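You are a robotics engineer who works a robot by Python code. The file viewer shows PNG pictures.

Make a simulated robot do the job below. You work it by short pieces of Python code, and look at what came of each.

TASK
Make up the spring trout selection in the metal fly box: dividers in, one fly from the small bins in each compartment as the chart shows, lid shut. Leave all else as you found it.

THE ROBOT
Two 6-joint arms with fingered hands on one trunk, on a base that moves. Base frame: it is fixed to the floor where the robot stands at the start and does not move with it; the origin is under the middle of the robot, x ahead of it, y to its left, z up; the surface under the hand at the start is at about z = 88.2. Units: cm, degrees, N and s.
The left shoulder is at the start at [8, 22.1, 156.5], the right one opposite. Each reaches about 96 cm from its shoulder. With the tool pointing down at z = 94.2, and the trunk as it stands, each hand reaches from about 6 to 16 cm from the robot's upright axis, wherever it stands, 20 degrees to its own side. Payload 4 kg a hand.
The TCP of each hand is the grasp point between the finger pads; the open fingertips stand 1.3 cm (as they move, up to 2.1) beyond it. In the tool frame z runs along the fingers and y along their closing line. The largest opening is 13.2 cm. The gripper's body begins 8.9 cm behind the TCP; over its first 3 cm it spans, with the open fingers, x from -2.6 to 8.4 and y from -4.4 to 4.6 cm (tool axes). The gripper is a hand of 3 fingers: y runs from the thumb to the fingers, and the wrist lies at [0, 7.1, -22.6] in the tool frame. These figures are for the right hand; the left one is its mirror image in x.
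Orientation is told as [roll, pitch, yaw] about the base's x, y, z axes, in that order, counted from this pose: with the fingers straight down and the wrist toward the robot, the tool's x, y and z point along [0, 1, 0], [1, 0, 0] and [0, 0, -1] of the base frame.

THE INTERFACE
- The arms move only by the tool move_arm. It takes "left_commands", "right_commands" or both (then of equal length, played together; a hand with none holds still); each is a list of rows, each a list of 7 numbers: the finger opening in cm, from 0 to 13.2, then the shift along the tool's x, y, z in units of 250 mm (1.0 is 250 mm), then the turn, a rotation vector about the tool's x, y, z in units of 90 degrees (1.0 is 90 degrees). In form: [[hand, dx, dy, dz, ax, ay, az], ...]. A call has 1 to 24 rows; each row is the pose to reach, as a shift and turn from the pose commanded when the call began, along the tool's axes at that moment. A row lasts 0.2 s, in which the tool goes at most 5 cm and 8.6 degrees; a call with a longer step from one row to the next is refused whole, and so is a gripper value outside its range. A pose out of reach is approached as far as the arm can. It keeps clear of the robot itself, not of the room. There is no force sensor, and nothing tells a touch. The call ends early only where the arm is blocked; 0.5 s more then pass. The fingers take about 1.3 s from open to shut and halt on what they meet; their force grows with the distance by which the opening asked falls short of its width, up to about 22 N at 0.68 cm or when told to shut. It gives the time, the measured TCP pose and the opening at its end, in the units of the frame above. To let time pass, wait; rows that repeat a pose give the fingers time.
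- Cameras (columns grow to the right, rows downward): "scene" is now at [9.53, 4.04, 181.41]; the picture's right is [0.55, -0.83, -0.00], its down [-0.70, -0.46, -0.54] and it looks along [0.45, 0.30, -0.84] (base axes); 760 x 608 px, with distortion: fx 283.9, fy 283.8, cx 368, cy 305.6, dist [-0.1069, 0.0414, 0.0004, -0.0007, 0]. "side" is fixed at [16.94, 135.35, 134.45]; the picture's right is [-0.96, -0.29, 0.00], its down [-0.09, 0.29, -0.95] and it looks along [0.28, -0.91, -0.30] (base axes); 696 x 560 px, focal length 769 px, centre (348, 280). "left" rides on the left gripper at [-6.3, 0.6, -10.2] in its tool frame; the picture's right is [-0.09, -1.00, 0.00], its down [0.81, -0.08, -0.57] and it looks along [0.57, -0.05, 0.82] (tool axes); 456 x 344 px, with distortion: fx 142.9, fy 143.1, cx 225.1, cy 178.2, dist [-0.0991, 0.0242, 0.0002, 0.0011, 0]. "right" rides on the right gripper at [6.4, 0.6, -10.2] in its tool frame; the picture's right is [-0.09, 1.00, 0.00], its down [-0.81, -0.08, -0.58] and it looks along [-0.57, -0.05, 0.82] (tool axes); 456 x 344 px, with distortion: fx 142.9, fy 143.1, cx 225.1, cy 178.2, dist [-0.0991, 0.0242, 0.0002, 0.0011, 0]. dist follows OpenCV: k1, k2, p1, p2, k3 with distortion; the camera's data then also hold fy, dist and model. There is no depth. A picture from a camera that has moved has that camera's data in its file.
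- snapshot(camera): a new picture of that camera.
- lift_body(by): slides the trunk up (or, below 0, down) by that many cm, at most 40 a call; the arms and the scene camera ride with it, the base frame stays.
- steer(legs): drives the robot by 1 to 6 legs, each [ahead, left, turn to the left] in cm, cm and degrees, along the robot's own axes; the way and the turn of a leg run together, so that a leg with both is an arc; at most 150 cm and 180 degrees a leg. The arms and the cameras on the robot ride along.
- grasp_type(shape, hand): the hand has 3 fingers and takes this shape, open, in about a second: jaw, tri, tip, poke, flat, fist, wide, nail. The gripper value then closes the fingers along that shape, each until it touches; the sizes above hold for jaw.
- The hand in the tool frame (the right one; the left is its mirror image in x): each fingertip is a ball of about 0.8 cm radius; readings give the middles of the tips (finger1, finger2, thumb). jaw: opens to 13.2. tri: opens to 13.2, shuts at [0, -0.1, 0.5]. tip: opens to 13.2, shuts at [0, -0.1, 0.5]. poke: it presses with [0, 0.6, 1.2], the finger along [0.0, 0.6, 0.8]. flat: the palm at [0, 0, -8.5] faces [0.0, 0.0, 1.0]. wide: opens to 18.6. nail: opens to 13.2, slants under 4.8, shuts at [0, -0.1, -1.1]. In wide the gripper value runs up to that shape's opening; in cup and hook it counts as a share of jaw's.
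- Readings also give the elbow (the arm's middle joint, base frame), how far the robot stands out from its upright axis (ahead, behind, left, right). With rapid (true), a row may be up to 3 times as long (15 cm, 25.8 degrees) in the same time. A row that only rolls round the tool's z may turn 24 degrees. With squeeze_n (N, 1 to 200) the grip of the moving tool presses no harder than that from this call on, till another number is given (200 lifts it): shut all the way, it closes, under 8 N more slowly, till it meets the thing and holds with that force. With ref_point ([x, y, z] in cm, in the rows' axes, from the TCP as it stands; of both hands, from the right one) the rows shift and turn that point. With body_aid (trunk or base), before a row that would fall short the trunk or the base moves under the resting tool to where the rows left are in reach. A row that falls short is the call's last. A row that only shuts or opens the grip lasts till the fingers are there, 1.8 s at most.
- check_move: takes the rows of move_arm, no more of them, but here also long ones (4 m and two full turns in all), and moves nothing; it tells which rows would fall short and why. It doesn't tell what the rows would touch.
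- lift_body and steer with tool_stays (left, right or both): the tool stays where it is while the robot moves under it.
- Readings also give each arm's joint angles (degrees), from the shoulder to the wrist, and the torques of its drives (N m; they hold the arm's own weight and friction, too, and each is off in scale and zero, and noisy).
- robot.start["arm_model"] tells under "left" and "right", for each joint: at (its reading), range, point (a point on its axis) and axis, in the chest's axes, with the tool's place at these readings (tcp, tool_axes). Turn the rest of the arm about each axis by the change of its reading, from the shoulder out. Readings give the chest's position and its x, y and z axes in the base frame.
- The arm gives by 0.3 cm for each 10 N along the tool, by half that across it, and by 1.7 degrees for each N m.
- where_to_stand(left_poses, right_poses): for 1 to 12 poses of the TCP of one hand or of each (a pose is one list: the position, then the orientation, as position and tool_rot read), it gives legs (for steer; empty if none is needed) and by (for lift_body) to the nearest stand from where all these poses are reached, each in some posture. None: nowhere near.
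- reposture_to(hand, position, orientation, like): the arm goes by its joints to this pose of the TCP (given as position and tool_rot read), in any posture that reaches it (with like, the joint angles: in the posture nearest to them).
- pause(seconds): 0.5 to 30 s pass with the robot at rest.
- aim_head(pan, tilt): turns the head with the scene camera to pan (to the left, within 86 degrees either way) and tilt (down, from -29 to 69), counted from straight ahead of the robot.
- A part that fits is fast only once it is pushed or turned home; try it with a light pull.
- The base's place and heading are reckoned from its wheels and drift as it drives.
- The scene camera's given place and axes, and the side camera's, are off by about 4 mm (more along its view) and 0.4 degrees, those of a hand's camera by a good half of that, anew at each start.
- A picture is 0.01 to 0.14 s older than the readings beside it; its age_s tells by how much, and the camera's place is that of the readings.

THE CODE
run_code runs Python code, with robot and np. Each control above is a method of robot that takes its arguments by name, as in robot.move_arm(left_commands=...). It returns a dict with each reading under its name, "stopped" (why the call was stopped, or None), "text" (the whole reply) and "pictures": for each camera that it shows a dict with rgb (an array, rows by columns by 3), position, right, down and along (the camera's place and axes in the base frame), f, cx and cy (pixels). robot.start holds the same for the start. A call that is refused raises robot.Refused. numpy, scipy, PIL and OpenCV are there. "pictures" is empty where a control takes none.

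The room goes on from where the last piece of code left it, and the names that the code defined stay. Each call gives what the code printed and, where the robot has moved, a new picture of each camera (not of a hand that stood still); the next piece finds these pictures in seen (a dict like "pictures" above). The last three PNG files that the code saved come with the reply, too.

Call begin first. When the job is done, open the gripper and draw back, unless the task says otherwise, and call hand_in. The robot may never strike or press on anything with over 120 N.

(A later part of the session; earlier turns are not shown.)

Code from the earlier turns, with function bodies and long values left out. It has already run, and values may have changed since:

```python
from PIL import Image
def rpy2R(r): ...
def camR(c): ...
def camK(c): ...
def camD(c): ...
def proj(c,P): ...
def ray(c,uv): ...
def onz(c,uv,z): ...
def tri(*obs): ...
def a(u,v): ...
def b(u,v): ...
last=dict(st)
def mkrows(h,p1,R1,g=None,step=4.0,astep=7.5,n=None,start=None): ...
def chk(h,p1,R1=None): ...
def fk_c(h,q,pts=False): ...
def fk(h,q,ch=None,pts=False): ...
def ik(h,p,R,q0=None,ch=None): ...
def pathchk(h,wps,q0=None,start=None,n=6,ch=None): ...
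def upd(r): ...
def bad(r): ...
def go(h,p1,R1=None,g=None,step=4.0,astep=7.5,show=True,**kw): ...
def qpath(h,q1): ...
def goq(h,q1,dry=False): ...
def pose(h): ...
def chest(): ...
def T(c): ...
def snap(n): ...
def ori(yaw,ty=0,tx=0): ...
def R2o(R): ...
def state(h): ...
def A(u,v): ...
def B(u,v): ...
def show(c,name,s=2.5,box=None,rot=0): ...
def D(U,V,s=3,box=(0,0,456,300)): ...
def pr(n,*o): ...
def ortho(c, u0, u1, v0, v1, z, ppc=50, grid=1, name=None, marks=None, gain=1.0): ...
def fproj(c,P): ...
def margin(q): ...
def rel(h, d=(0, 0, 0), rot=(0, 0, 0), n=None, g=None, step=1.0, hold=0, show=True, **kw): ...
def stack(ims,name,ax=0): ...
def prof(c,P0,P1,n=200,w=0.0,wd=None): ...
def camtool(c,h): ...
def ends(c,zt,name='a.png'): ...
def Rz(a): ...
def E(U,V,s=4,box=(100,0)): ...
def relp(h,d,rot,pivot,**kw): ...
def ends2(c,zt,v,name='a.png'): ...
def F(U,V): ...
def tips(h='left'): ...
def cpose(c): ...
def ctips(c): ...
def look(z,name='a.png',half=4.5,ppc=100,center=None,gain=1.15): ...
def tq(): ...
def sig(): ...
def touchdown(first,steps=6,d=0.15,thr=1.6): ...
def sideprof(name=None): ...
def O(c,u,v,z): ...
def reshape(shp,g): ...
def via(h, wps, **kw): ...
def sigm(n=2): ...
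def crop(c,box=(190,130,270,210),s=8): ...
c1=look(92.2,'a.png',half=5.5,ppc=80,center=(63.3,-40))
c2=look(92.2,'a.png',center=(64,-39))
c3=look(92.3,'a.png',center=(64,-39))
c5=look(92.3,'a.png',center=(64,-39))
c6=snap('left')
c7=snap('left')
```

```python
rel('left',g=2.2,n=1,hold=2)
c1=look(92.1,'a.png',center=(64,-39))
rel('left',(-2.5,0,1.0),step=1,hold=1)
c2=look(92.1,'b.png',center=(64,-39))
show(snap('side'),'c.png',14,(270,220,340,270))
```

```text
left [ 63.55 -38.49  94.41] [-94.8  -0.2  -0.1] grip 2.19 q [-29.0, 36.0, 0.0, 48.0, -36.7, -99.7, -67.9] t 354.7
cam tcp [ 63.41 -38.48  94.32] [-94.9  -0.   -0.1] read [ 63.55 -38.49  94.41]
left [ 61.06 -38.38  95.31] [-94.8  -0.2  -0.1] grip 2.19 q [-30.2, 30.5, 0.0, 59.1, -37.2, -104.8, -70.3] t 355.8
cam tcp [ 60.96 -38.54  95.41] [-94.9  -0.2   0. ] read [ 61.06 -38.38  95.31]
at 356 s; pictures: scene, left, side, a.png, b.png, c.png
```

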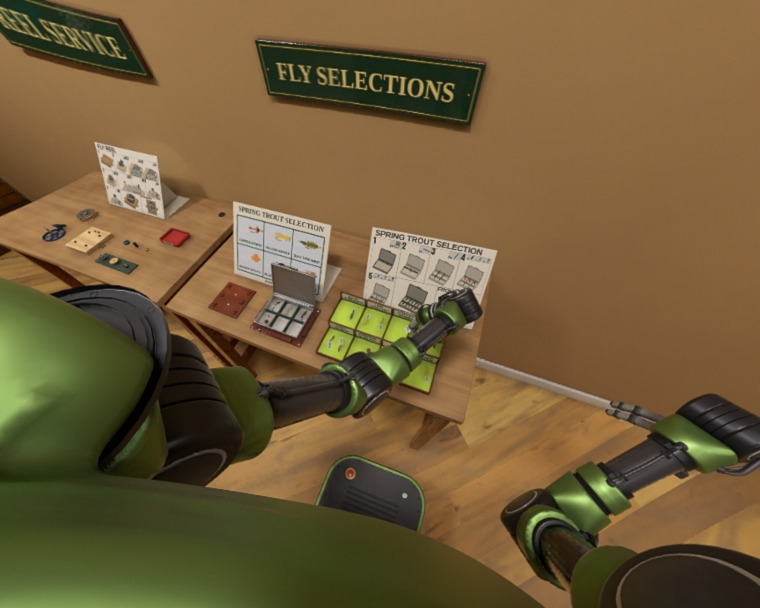

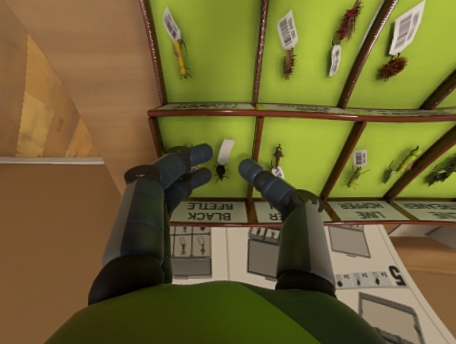

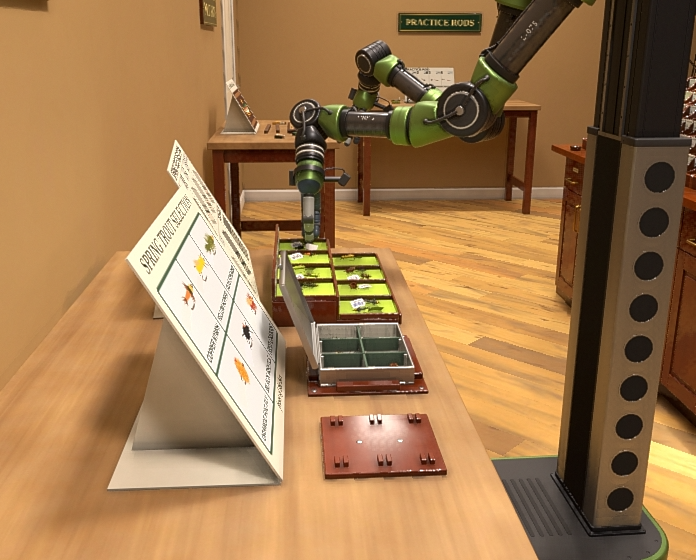

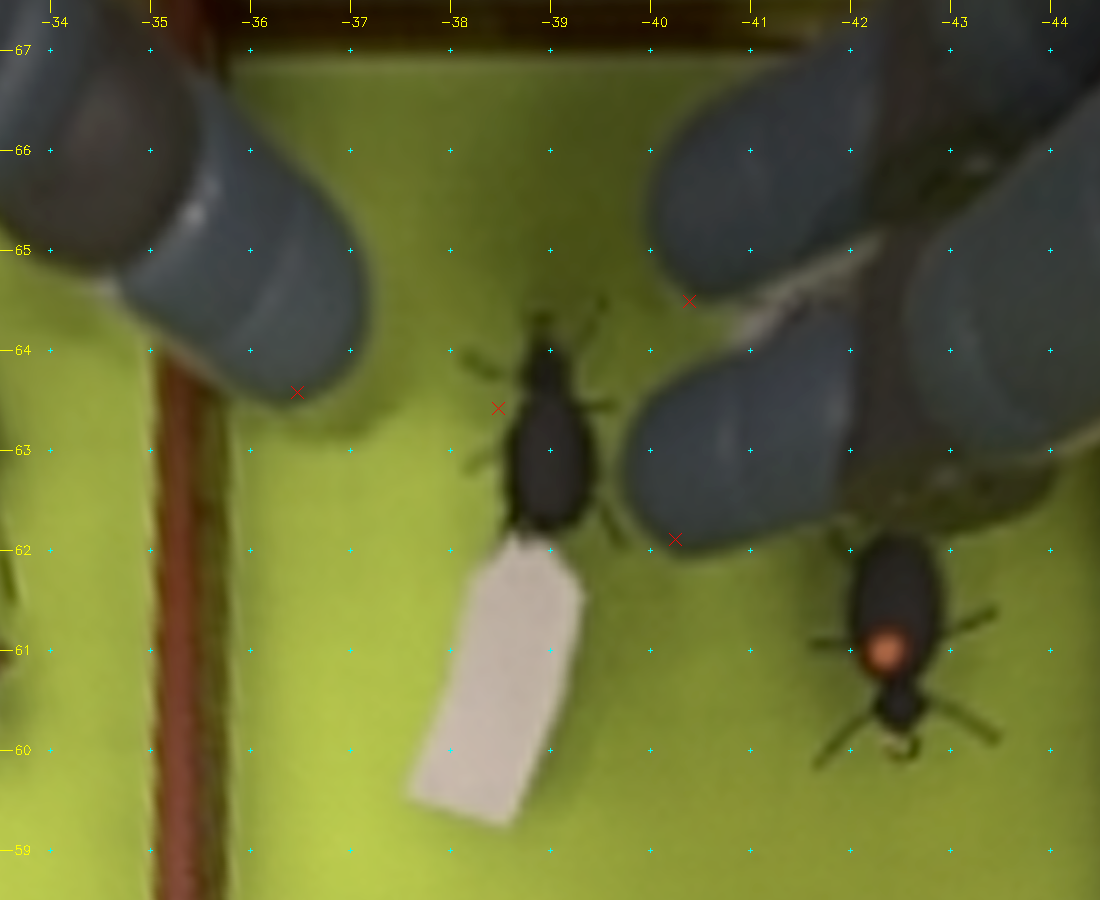

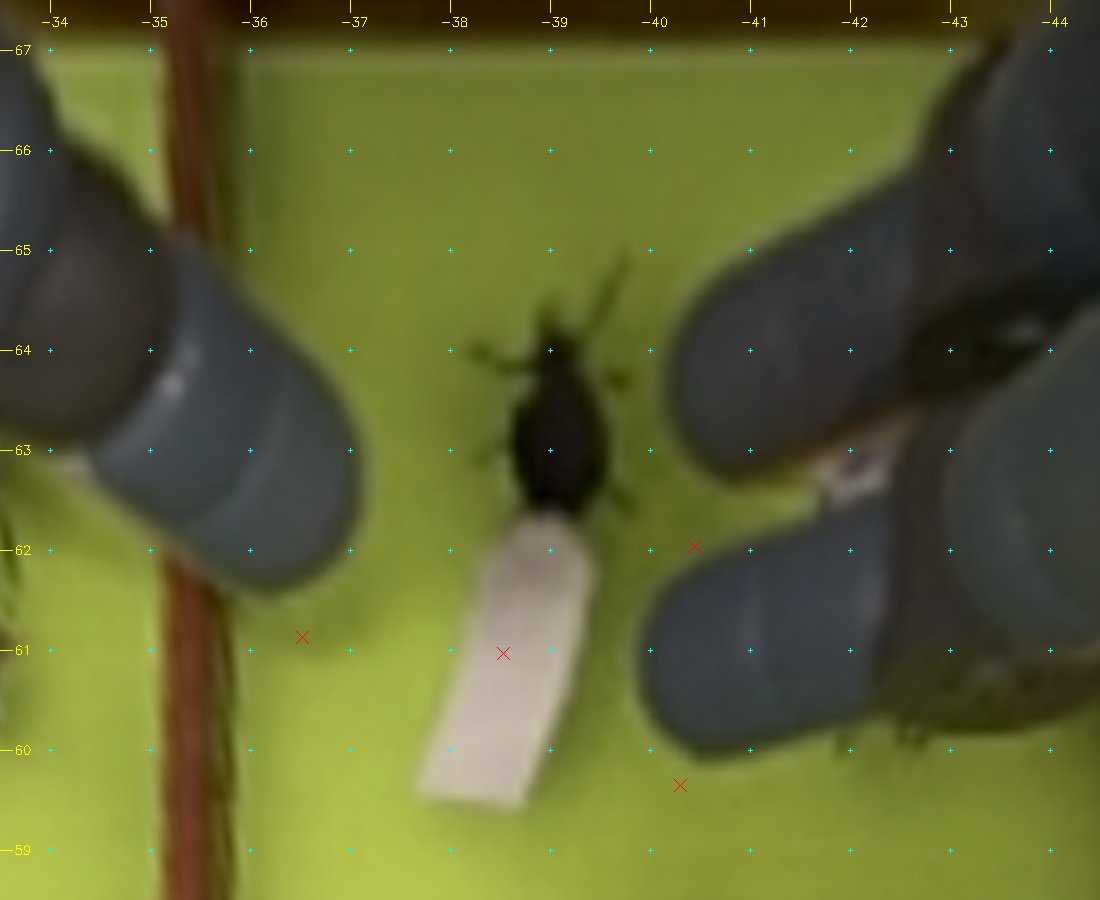

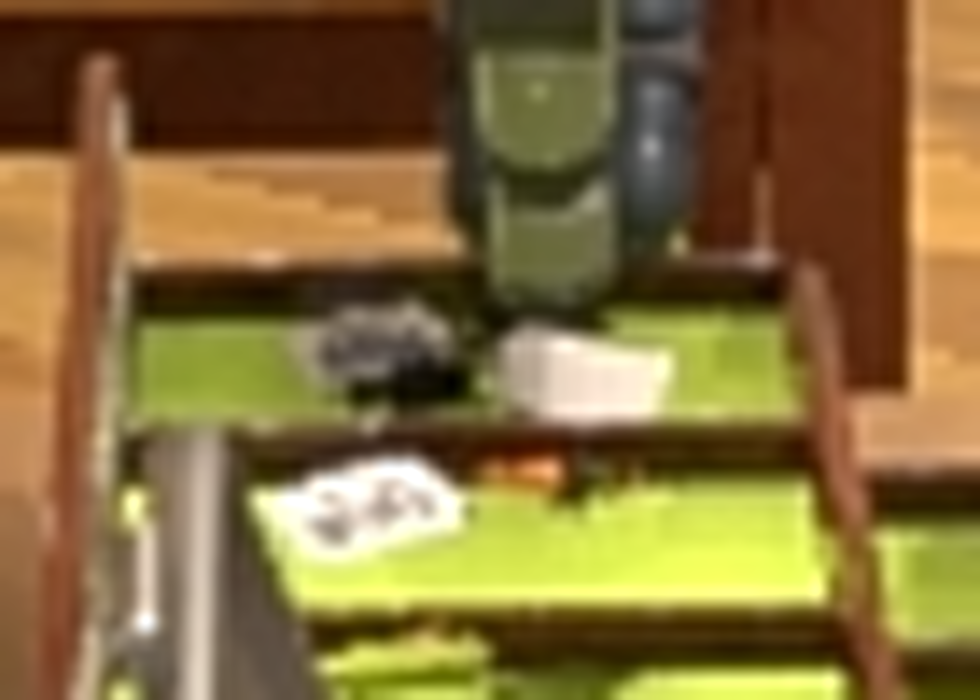

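```python
go('left',(63.2,-38.62,94.6),ori(-92,0,-3.5),g=1.4,step=1.0)
rel('left',n=1,hold=1,show=False)
c2=look(92.15,'a.png',center=(64,-39))
print(ctips(c2))
```

```text
left [ 63.1  -38.85  94.69] [-92.3  -0.1  -3.4] grip 1.4 q [-28.1, 34.3, 0.0, 52.1, -33.6, -101.3, -67.4] t 357.0
cam tcp [ 62.92 -38.76  94.73] [-92.4  -0.   -3.2] read [ 63.1  -38.85  94.68]
[[ 61.66 -40.21  94.19]
 [ 64.02 -40.33  94.3 ]
 [ 63.   -37.19  94.18]]
at 358 s; pictures: scene, left, side, a.png
```

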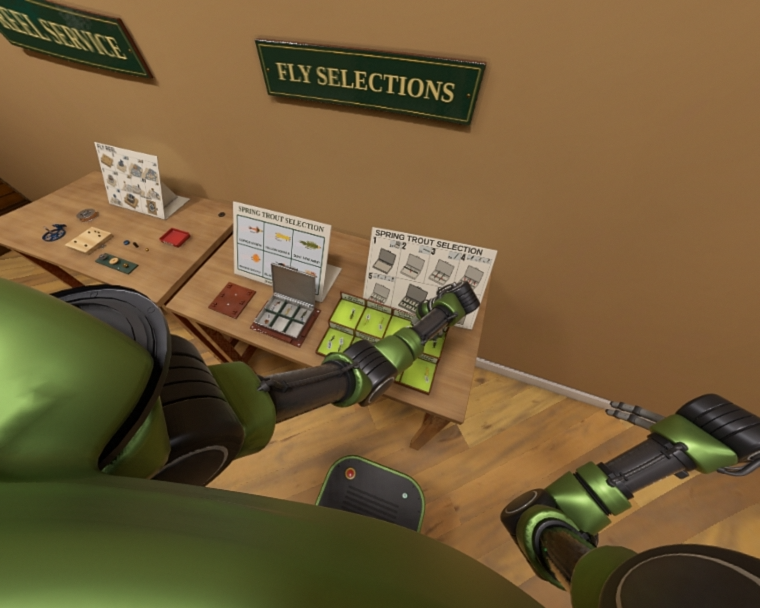

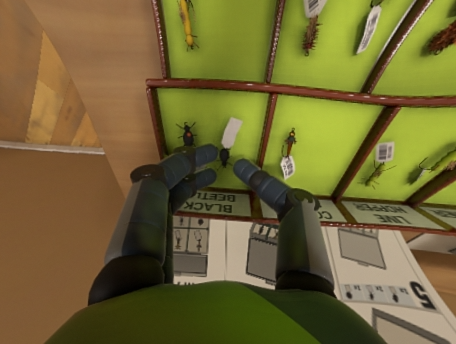

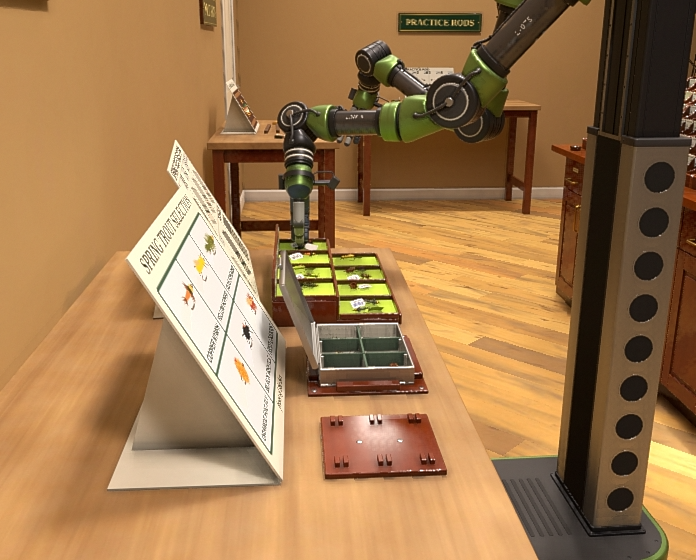

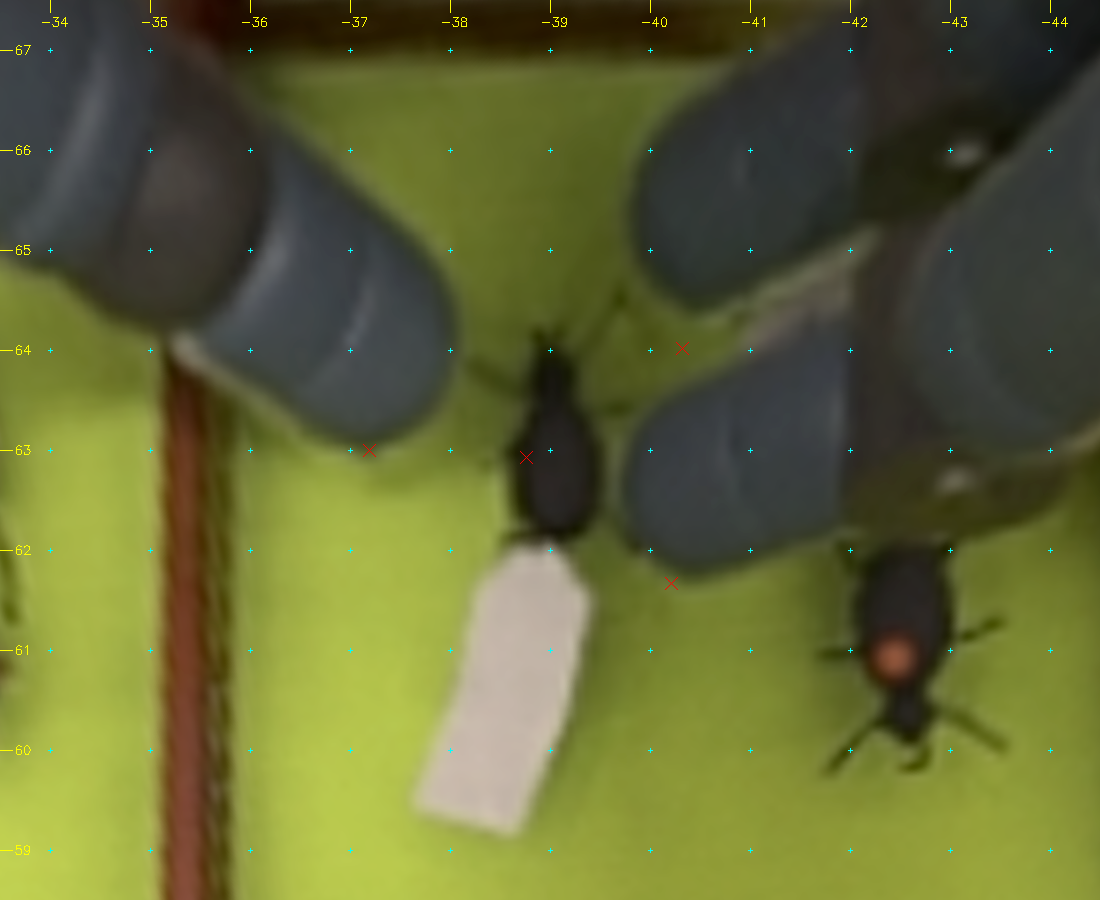

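```python
rel('left',(0.08,0.08,-0.6),n=2,hold=1)
print(touchdown(0.55,steps=5,d=0.12,thr=2.0))
c3=look(92.15,'a.png',center=(64,-39))
print(ctips(c3))
```

```text
left [ 63.38 -38.86  94.12] [-92.4  -0.1  -3.4] grip 1.47 q [-28.1, 34.9, 0.0, 50.1, -33.5, -100.1, -66.6] t 358.5
base 26.49 [ 63.2  -38.61  93.45]
0.12 [ 63.3  -38.59  93.41]
-0.63 [ 63.36 -38.68  93.25]
-1.8 [ 63.35 -38.67  93.27]
-4.02 [ 63.34 -38.64  93.25]
True
cam tcp [ 63.19 -38.74  93.23] [-92.5  -0.2  -3.1] read [ 63.34 -38.64  93.25]
[[ 61.87 -40.23  92.84]
 [ 64.29 -40.3   92.8 ]
 [ 63.24 -37.28  92.72]]
at 362 s; pictures: scene, left, side, a.png
```

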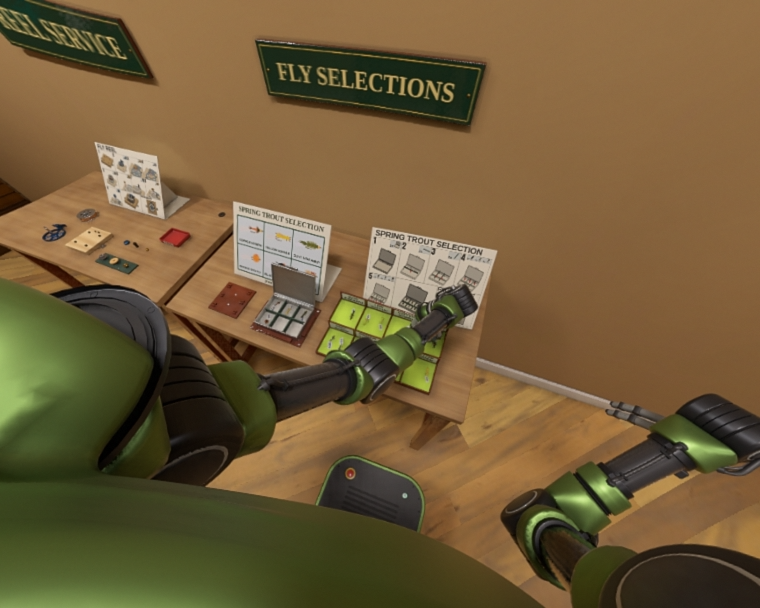

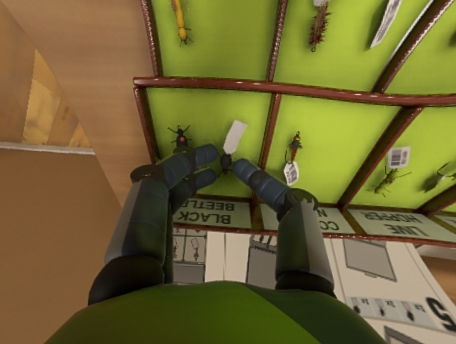

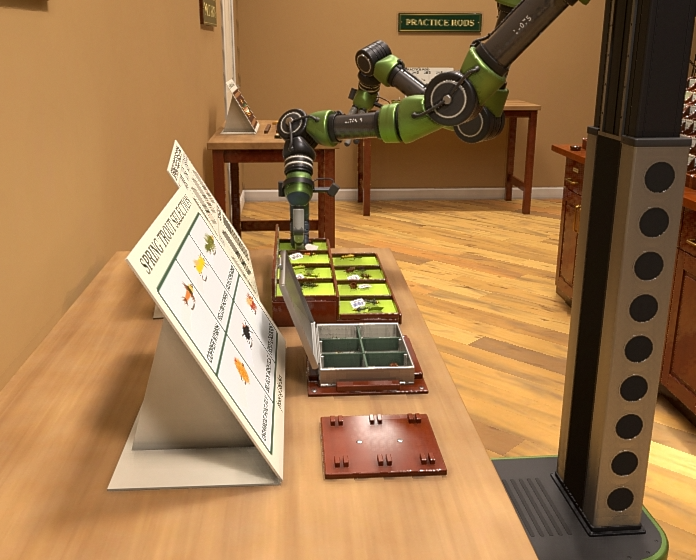

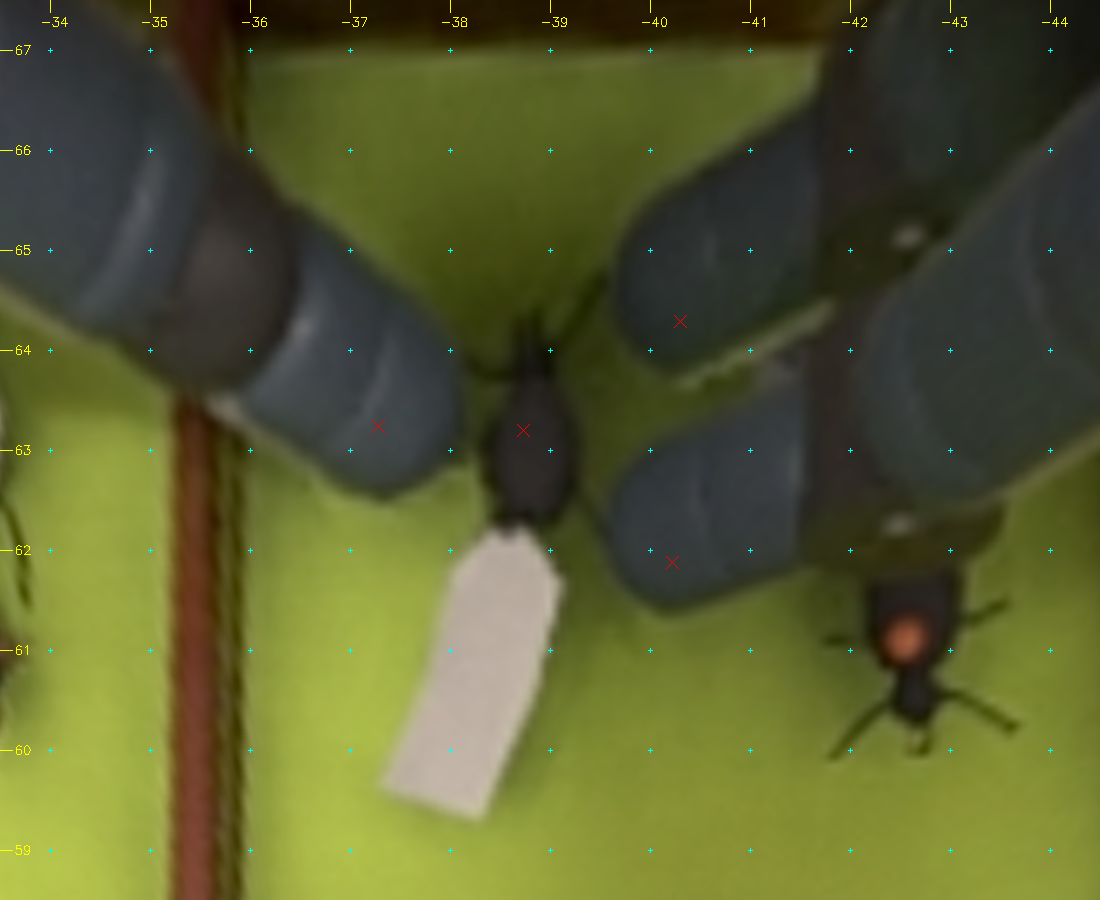

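```python
rel('left',(0,0,0.1),n=1,hold=0,show=False)
rel('left',g=0,n=1,hold=4,squeeze_n=2); print(sig())
cc=[snap('left')]
for k in range(4):
    rel('left',(0,0,0.06),n=1,hold=2,show=False); print(round(sig(),2),pose('left')[0],last['left_grip_width'],np.array(last['left_fingertips'])[:,1]); cc.append(snap('left'))
Image.fromarray(np.hstack([crop(c,(190,110,265,200),s=4) for c in [c3]+cc])).save('b.png')
c5=look(92.15,'a.png',center=(64,-39))
```

```text
left [ 63.39 -38.63  93.25] [-92.3  -0.1  -3.3] grip 0.57 q [-28.0, 35.4, 0.0, 47.7, -33.5, -98.5, -65.6] t 363.7
23.35
24.66 [ 63.4  -38.66  93.26] 0.56 [ 1.    1.09 -1.35]
24.49 [ 63.39 -38.67  93.26] 0.56 [ 1.    1.09 -1.35]
25.87 [ 63.38 -38.72  93.27] 0.56 [ 1.    1.09 -1.35]
25.94 [ 63.33 -38.67  93.28] 0.56 [ 1.    1.09 -1.35]
cam tcp [ 63.17 -38.61  93.37] [-92.3  -0.1  -3.3] read [ 63.33 -38.67  93.28]
at 367 s; pictures: scene, left, side, b.png, a.png
```

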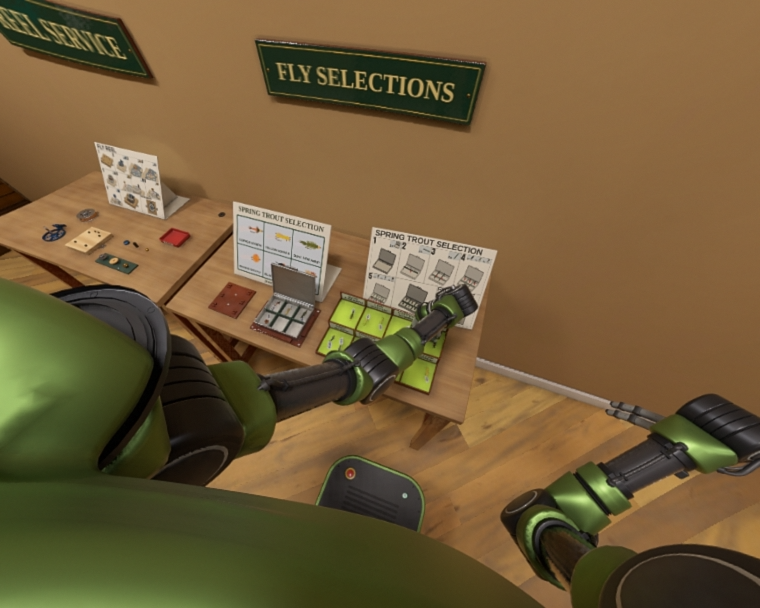

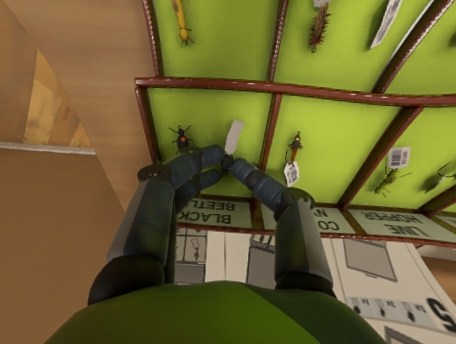

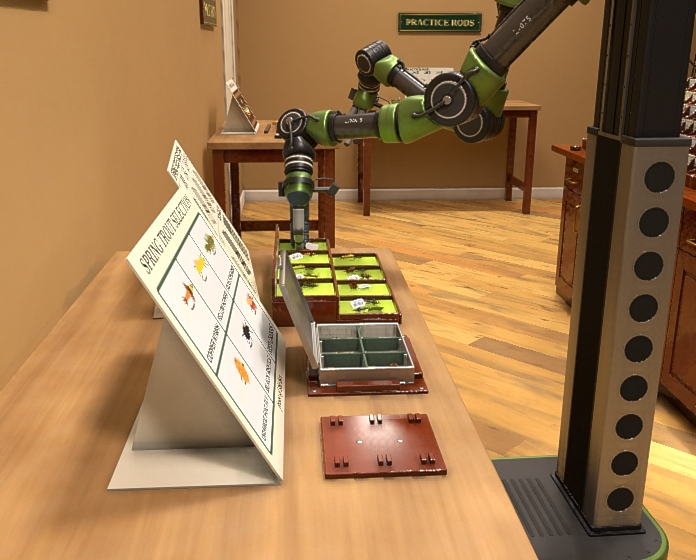

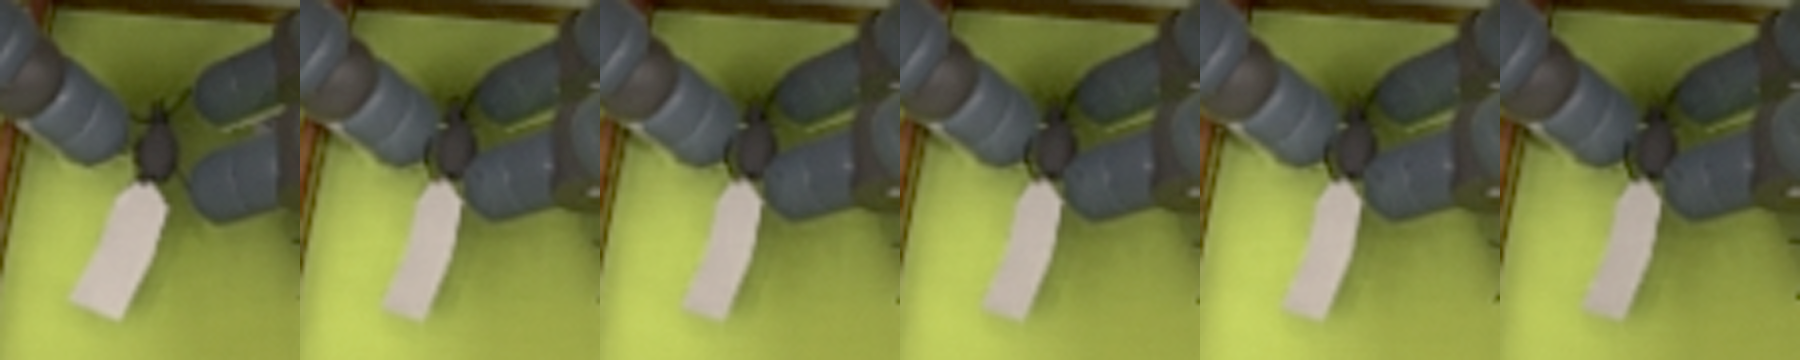

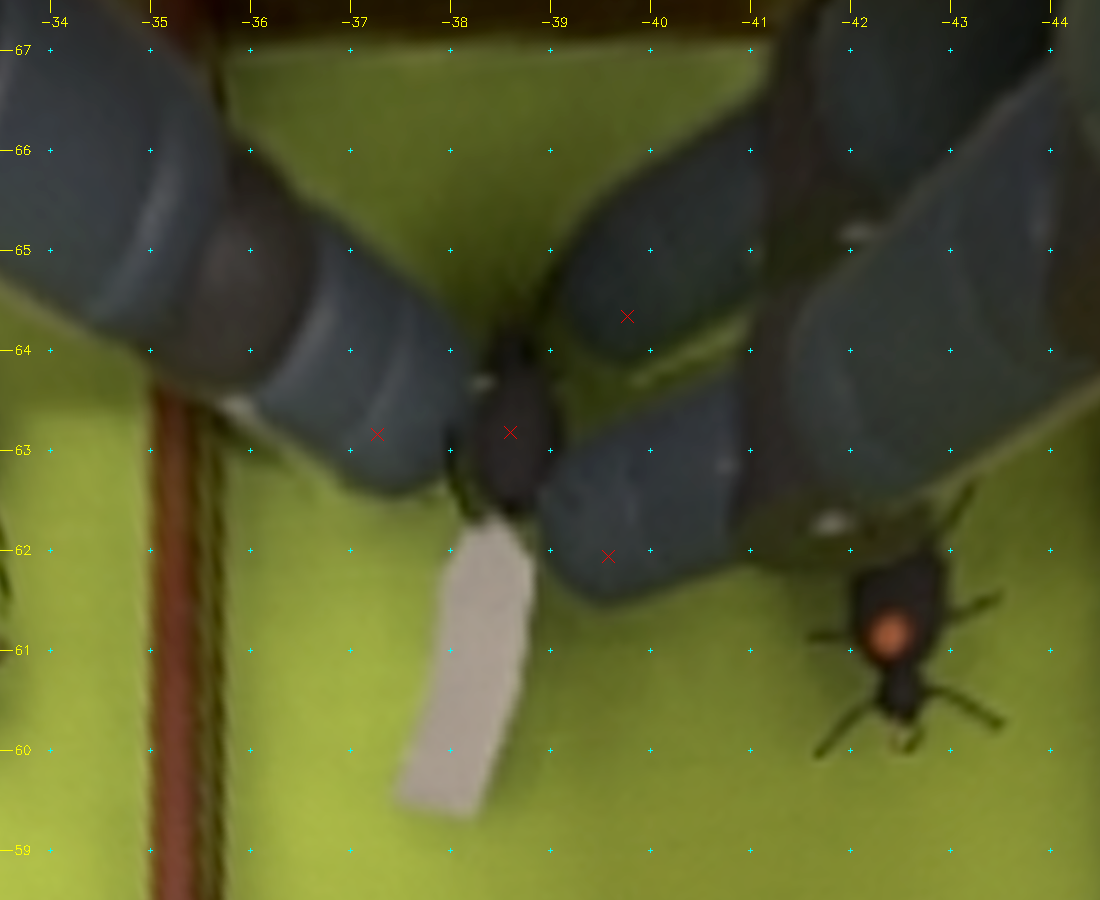

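```python
cc=[c5]
rel('left',(0,0,0.5),step=0.17,hold=1); cc.append(snap('left'))
rel('left',(0,0,0.8),step=0.3,hold=1); cc.append(snap('left'))
upd(robot.pause(seconds=2)); print(last['left_grip_width'],np.array(last['left_fingertips'])[:,1]); cc.append(snap('left'))
Image.fromarray(np.hstack([crop(c,(190,110,265,200),s=5) for c in cc])).save('b.png')
show(snap('side'),'c.png',14,(270,220,340,270))
```

```text
left [ 63.1  -38.69  93.75] [-92.4  -0.1  -3.4] grip 0.56 q [-28.0, 34.9, 0.0, 49.6, -33.4, -99.6, -66.4] t 367.5
left [ 63.25 -38.59  94.58] [-92.3  -0.1  -3.4] grip 0.56 q [-28.0, 34.6, 0.0, 51.5, -33.6, -100.9, -67.3] t 368.4
0.56 [ 1.    1.09 -1.35]
at 370 s; pictures: scene, left, side, b.png, c.png
```

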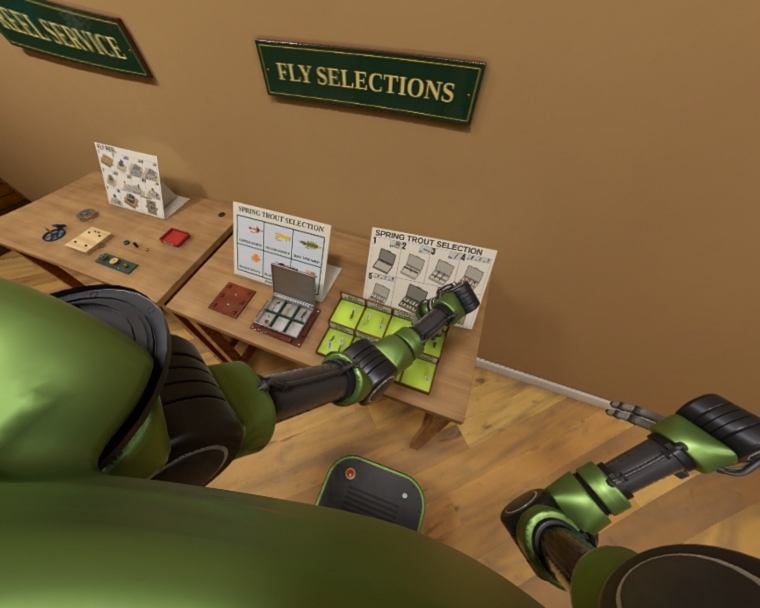

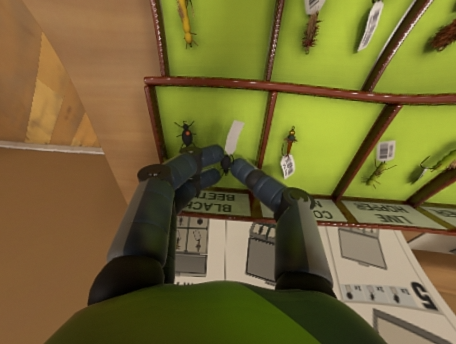

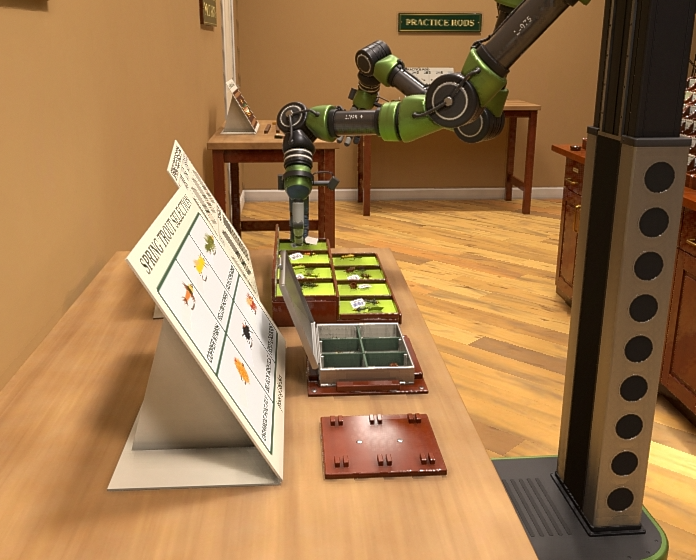

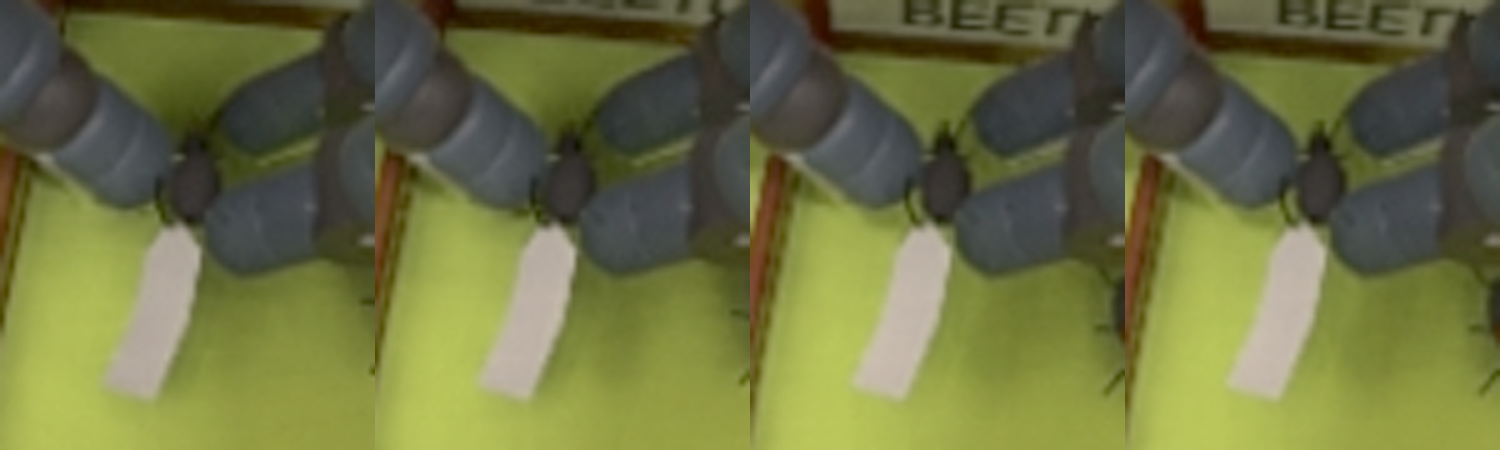

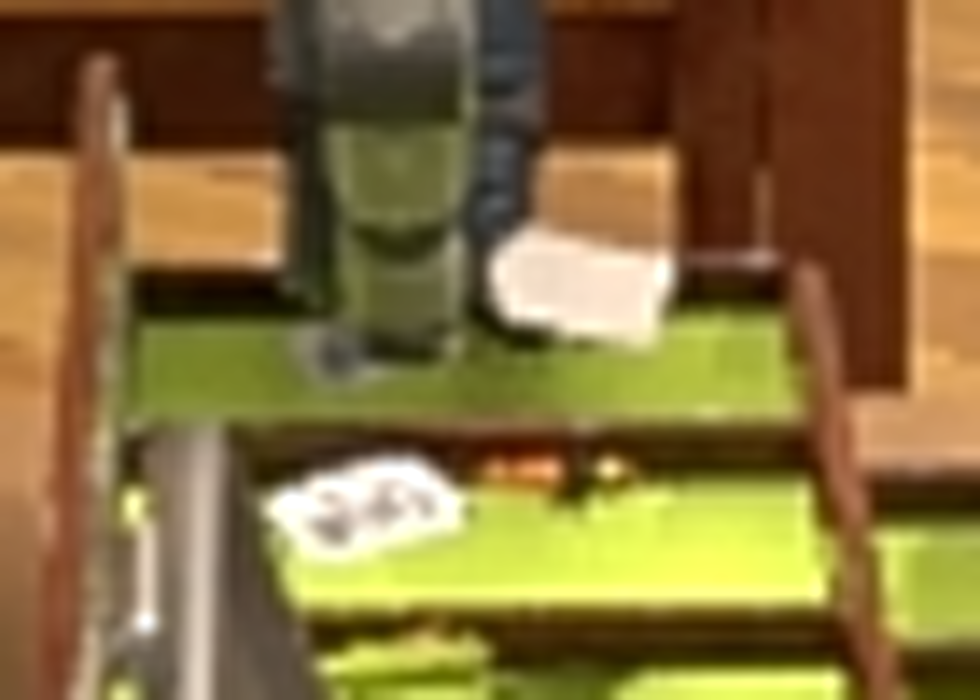

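```python
wp=[((63,-38.6,96.5),ori(-93,0,-3.5),2),((57,-22,96.5),ori(-97,0,-3.5),6),((52,-3,95),ori(-100,0,-2),6),((52.15,9.5,94.2),ori(-102,0,0),4),((52.15,11.85,93.8),ori(-102,0,0),2),((52.15,11.85,92.2),ori(-102,0,0),3)]
pathchk('left',[(a,b) for a,b,n in wp])
via('left',wp)
c7=look(90.0,'a.png',center=(52.5,11.7))
Image.fromarray(np.hstack([crop(c,(190,110,265,200),s=5) for c in (cc[-1],c7)])).save('b.png')
show(snap('side'),'c.png',14,(345,315,420,385))
```

```text
[ 63.  -38.6  96.5] [-93.   0.  -4.] err 0.0 q [ -28.   34.    0.   56.  -34. -103.  -70.] j5 range -103.0 -101.0
[ 57.  -22.   96.5] [-97.   0.  -4.] err 0.0 q [ -13.   13.    0.   88.  -37. -101.  -92.] j5 range -104.0 -101.0
[52. -3. 95.] [-100.    0.   -2.] err 0.0 q [  11.    4.    0.   96.  -35.  -84. -114.] j5 range -99.0 -84.0
[52.15  9.5  94.2 ] [-102.    0.   -0.] err 0.0 q [  26.   10.    0.   86.  -32.  -72. -126.] j5 range -82.0 -72.0
[52.15 11.85 93.8 ] [-102.    0.   -0.] err 0.0 q [  29.   12.    0.   83.  -31.  -69. -128.] j5 range -71.0 -69.0
[52.15 11.85 92.2 ] [-102.    0.   -0.] err 0.0 q [  29.   12.    0.   80.  -31.  -67. -126.] j5 range -69.0 -67.0
left [52.14 11.71 92.15] [-102.1   -0.1   -0.2] grip 0.56 q [28.9, 11.5, 0.0, 81.9, -30.9, -67.5, -126.5] t 376.2
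cam tcp [51.89 11.85 92.27] [-102.1   -0.    -0.2] read [52.14 11.71 92.15]
at 376 s; pictures: scene, left, side, a.png, b.png, c.png
```

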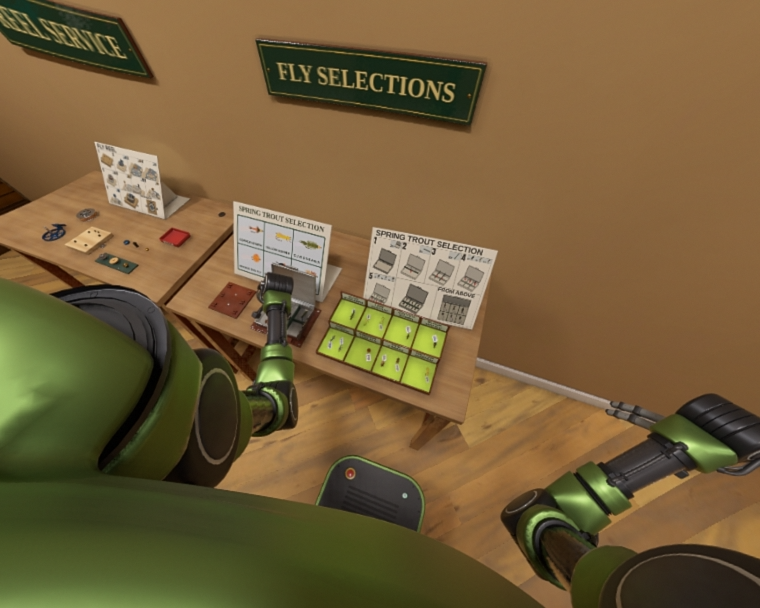

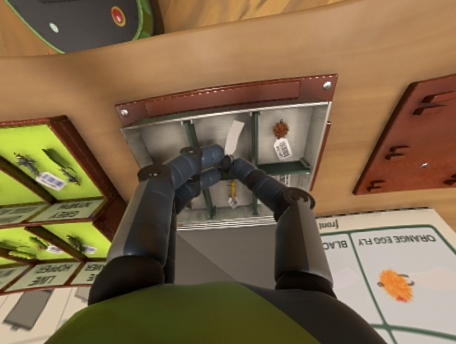

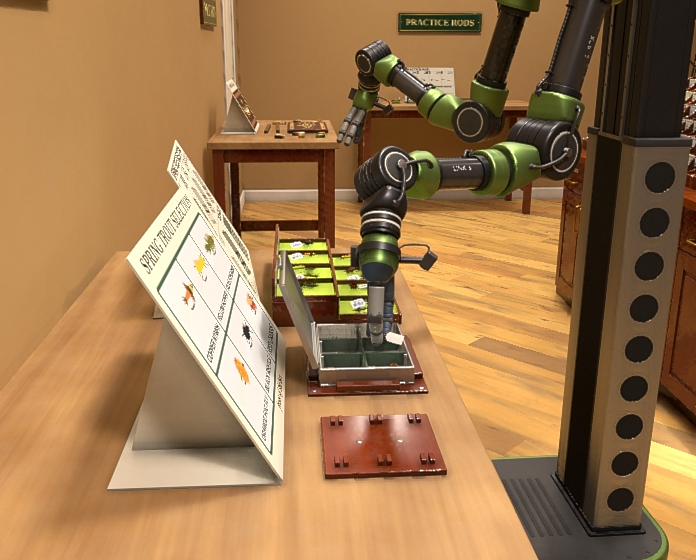

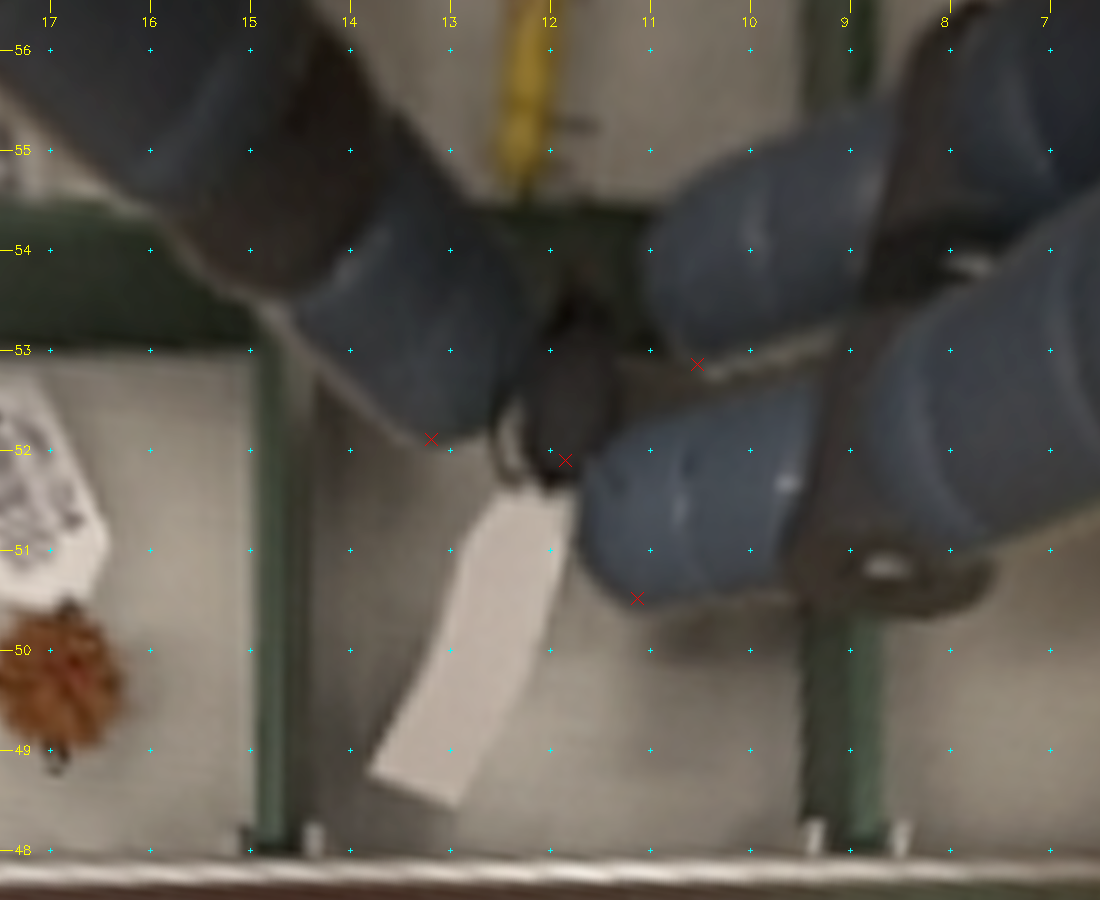

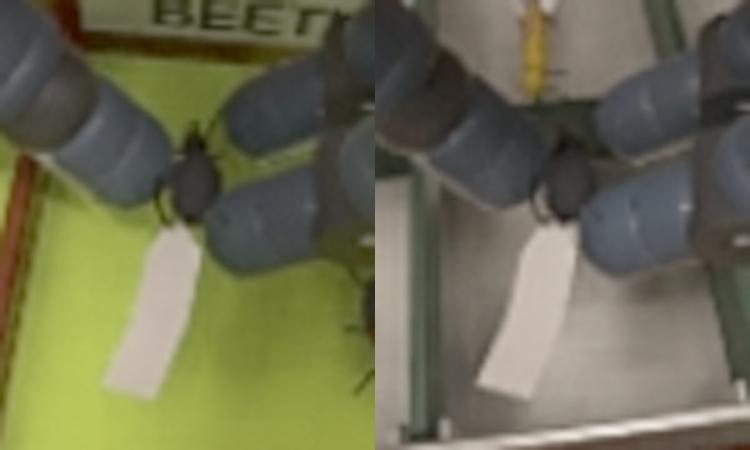

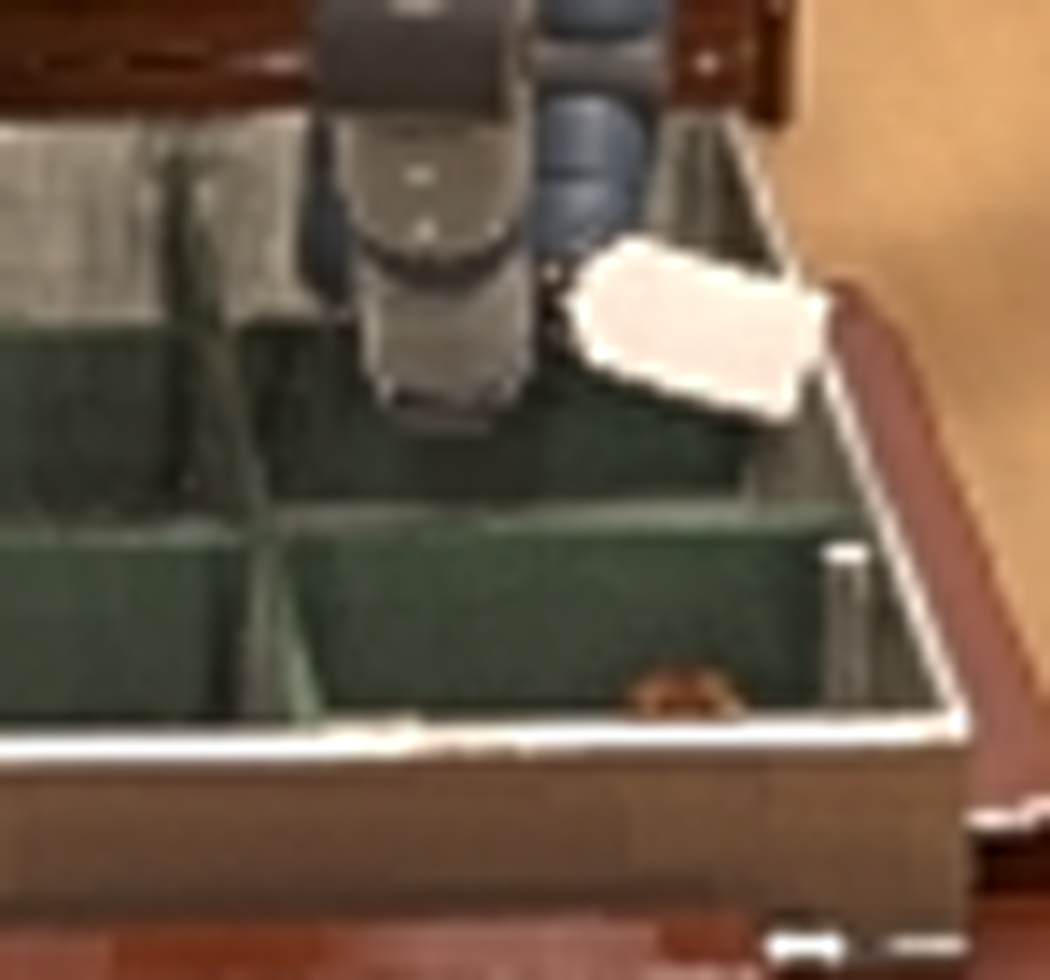

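```python
rel('left',(0.35,0.05,-0.4),n=2,hold=0); rel('left',(0,0,-0.6),step=0.4,hold=1); print(sig())
for k in range(3):
    rel('left',(0,0,-0.28),n=1,hold=1,show=False); print(round(sig(),2),pose('left')[0])
c8=look(89.4,'a.png',center=(52.5,11.7))
show(snap('side'),'c.png',14,(345,315,420,385))
```

```text
left [52.5  11.81 91.64] [-102.    -0.1   -0.2] grip 0.56 q [28.8, 12.1, 0.0, 80.4, -31.2, -66.9, -125.8] t 376.9
left [52.52 11.94 91.04] [-102.    -0.1   -0.2] grip 0.56 q [28.8, 12.3, 0.0, 79.2, -31.4, -65.9, -125.2] t 377.7
20.29
20.23 [52.48 11.86 90.73]
20.65 [52.51 11.73 90.68]
19.47 [52.5  11.87 90.28]
cam tcp [52.25 11.86 90.42] [-102.1   -0.1   -0.1] read [52.5  11.87 90.28]
at 380 s; pictures: scene, left, side, a.png, c.png
```

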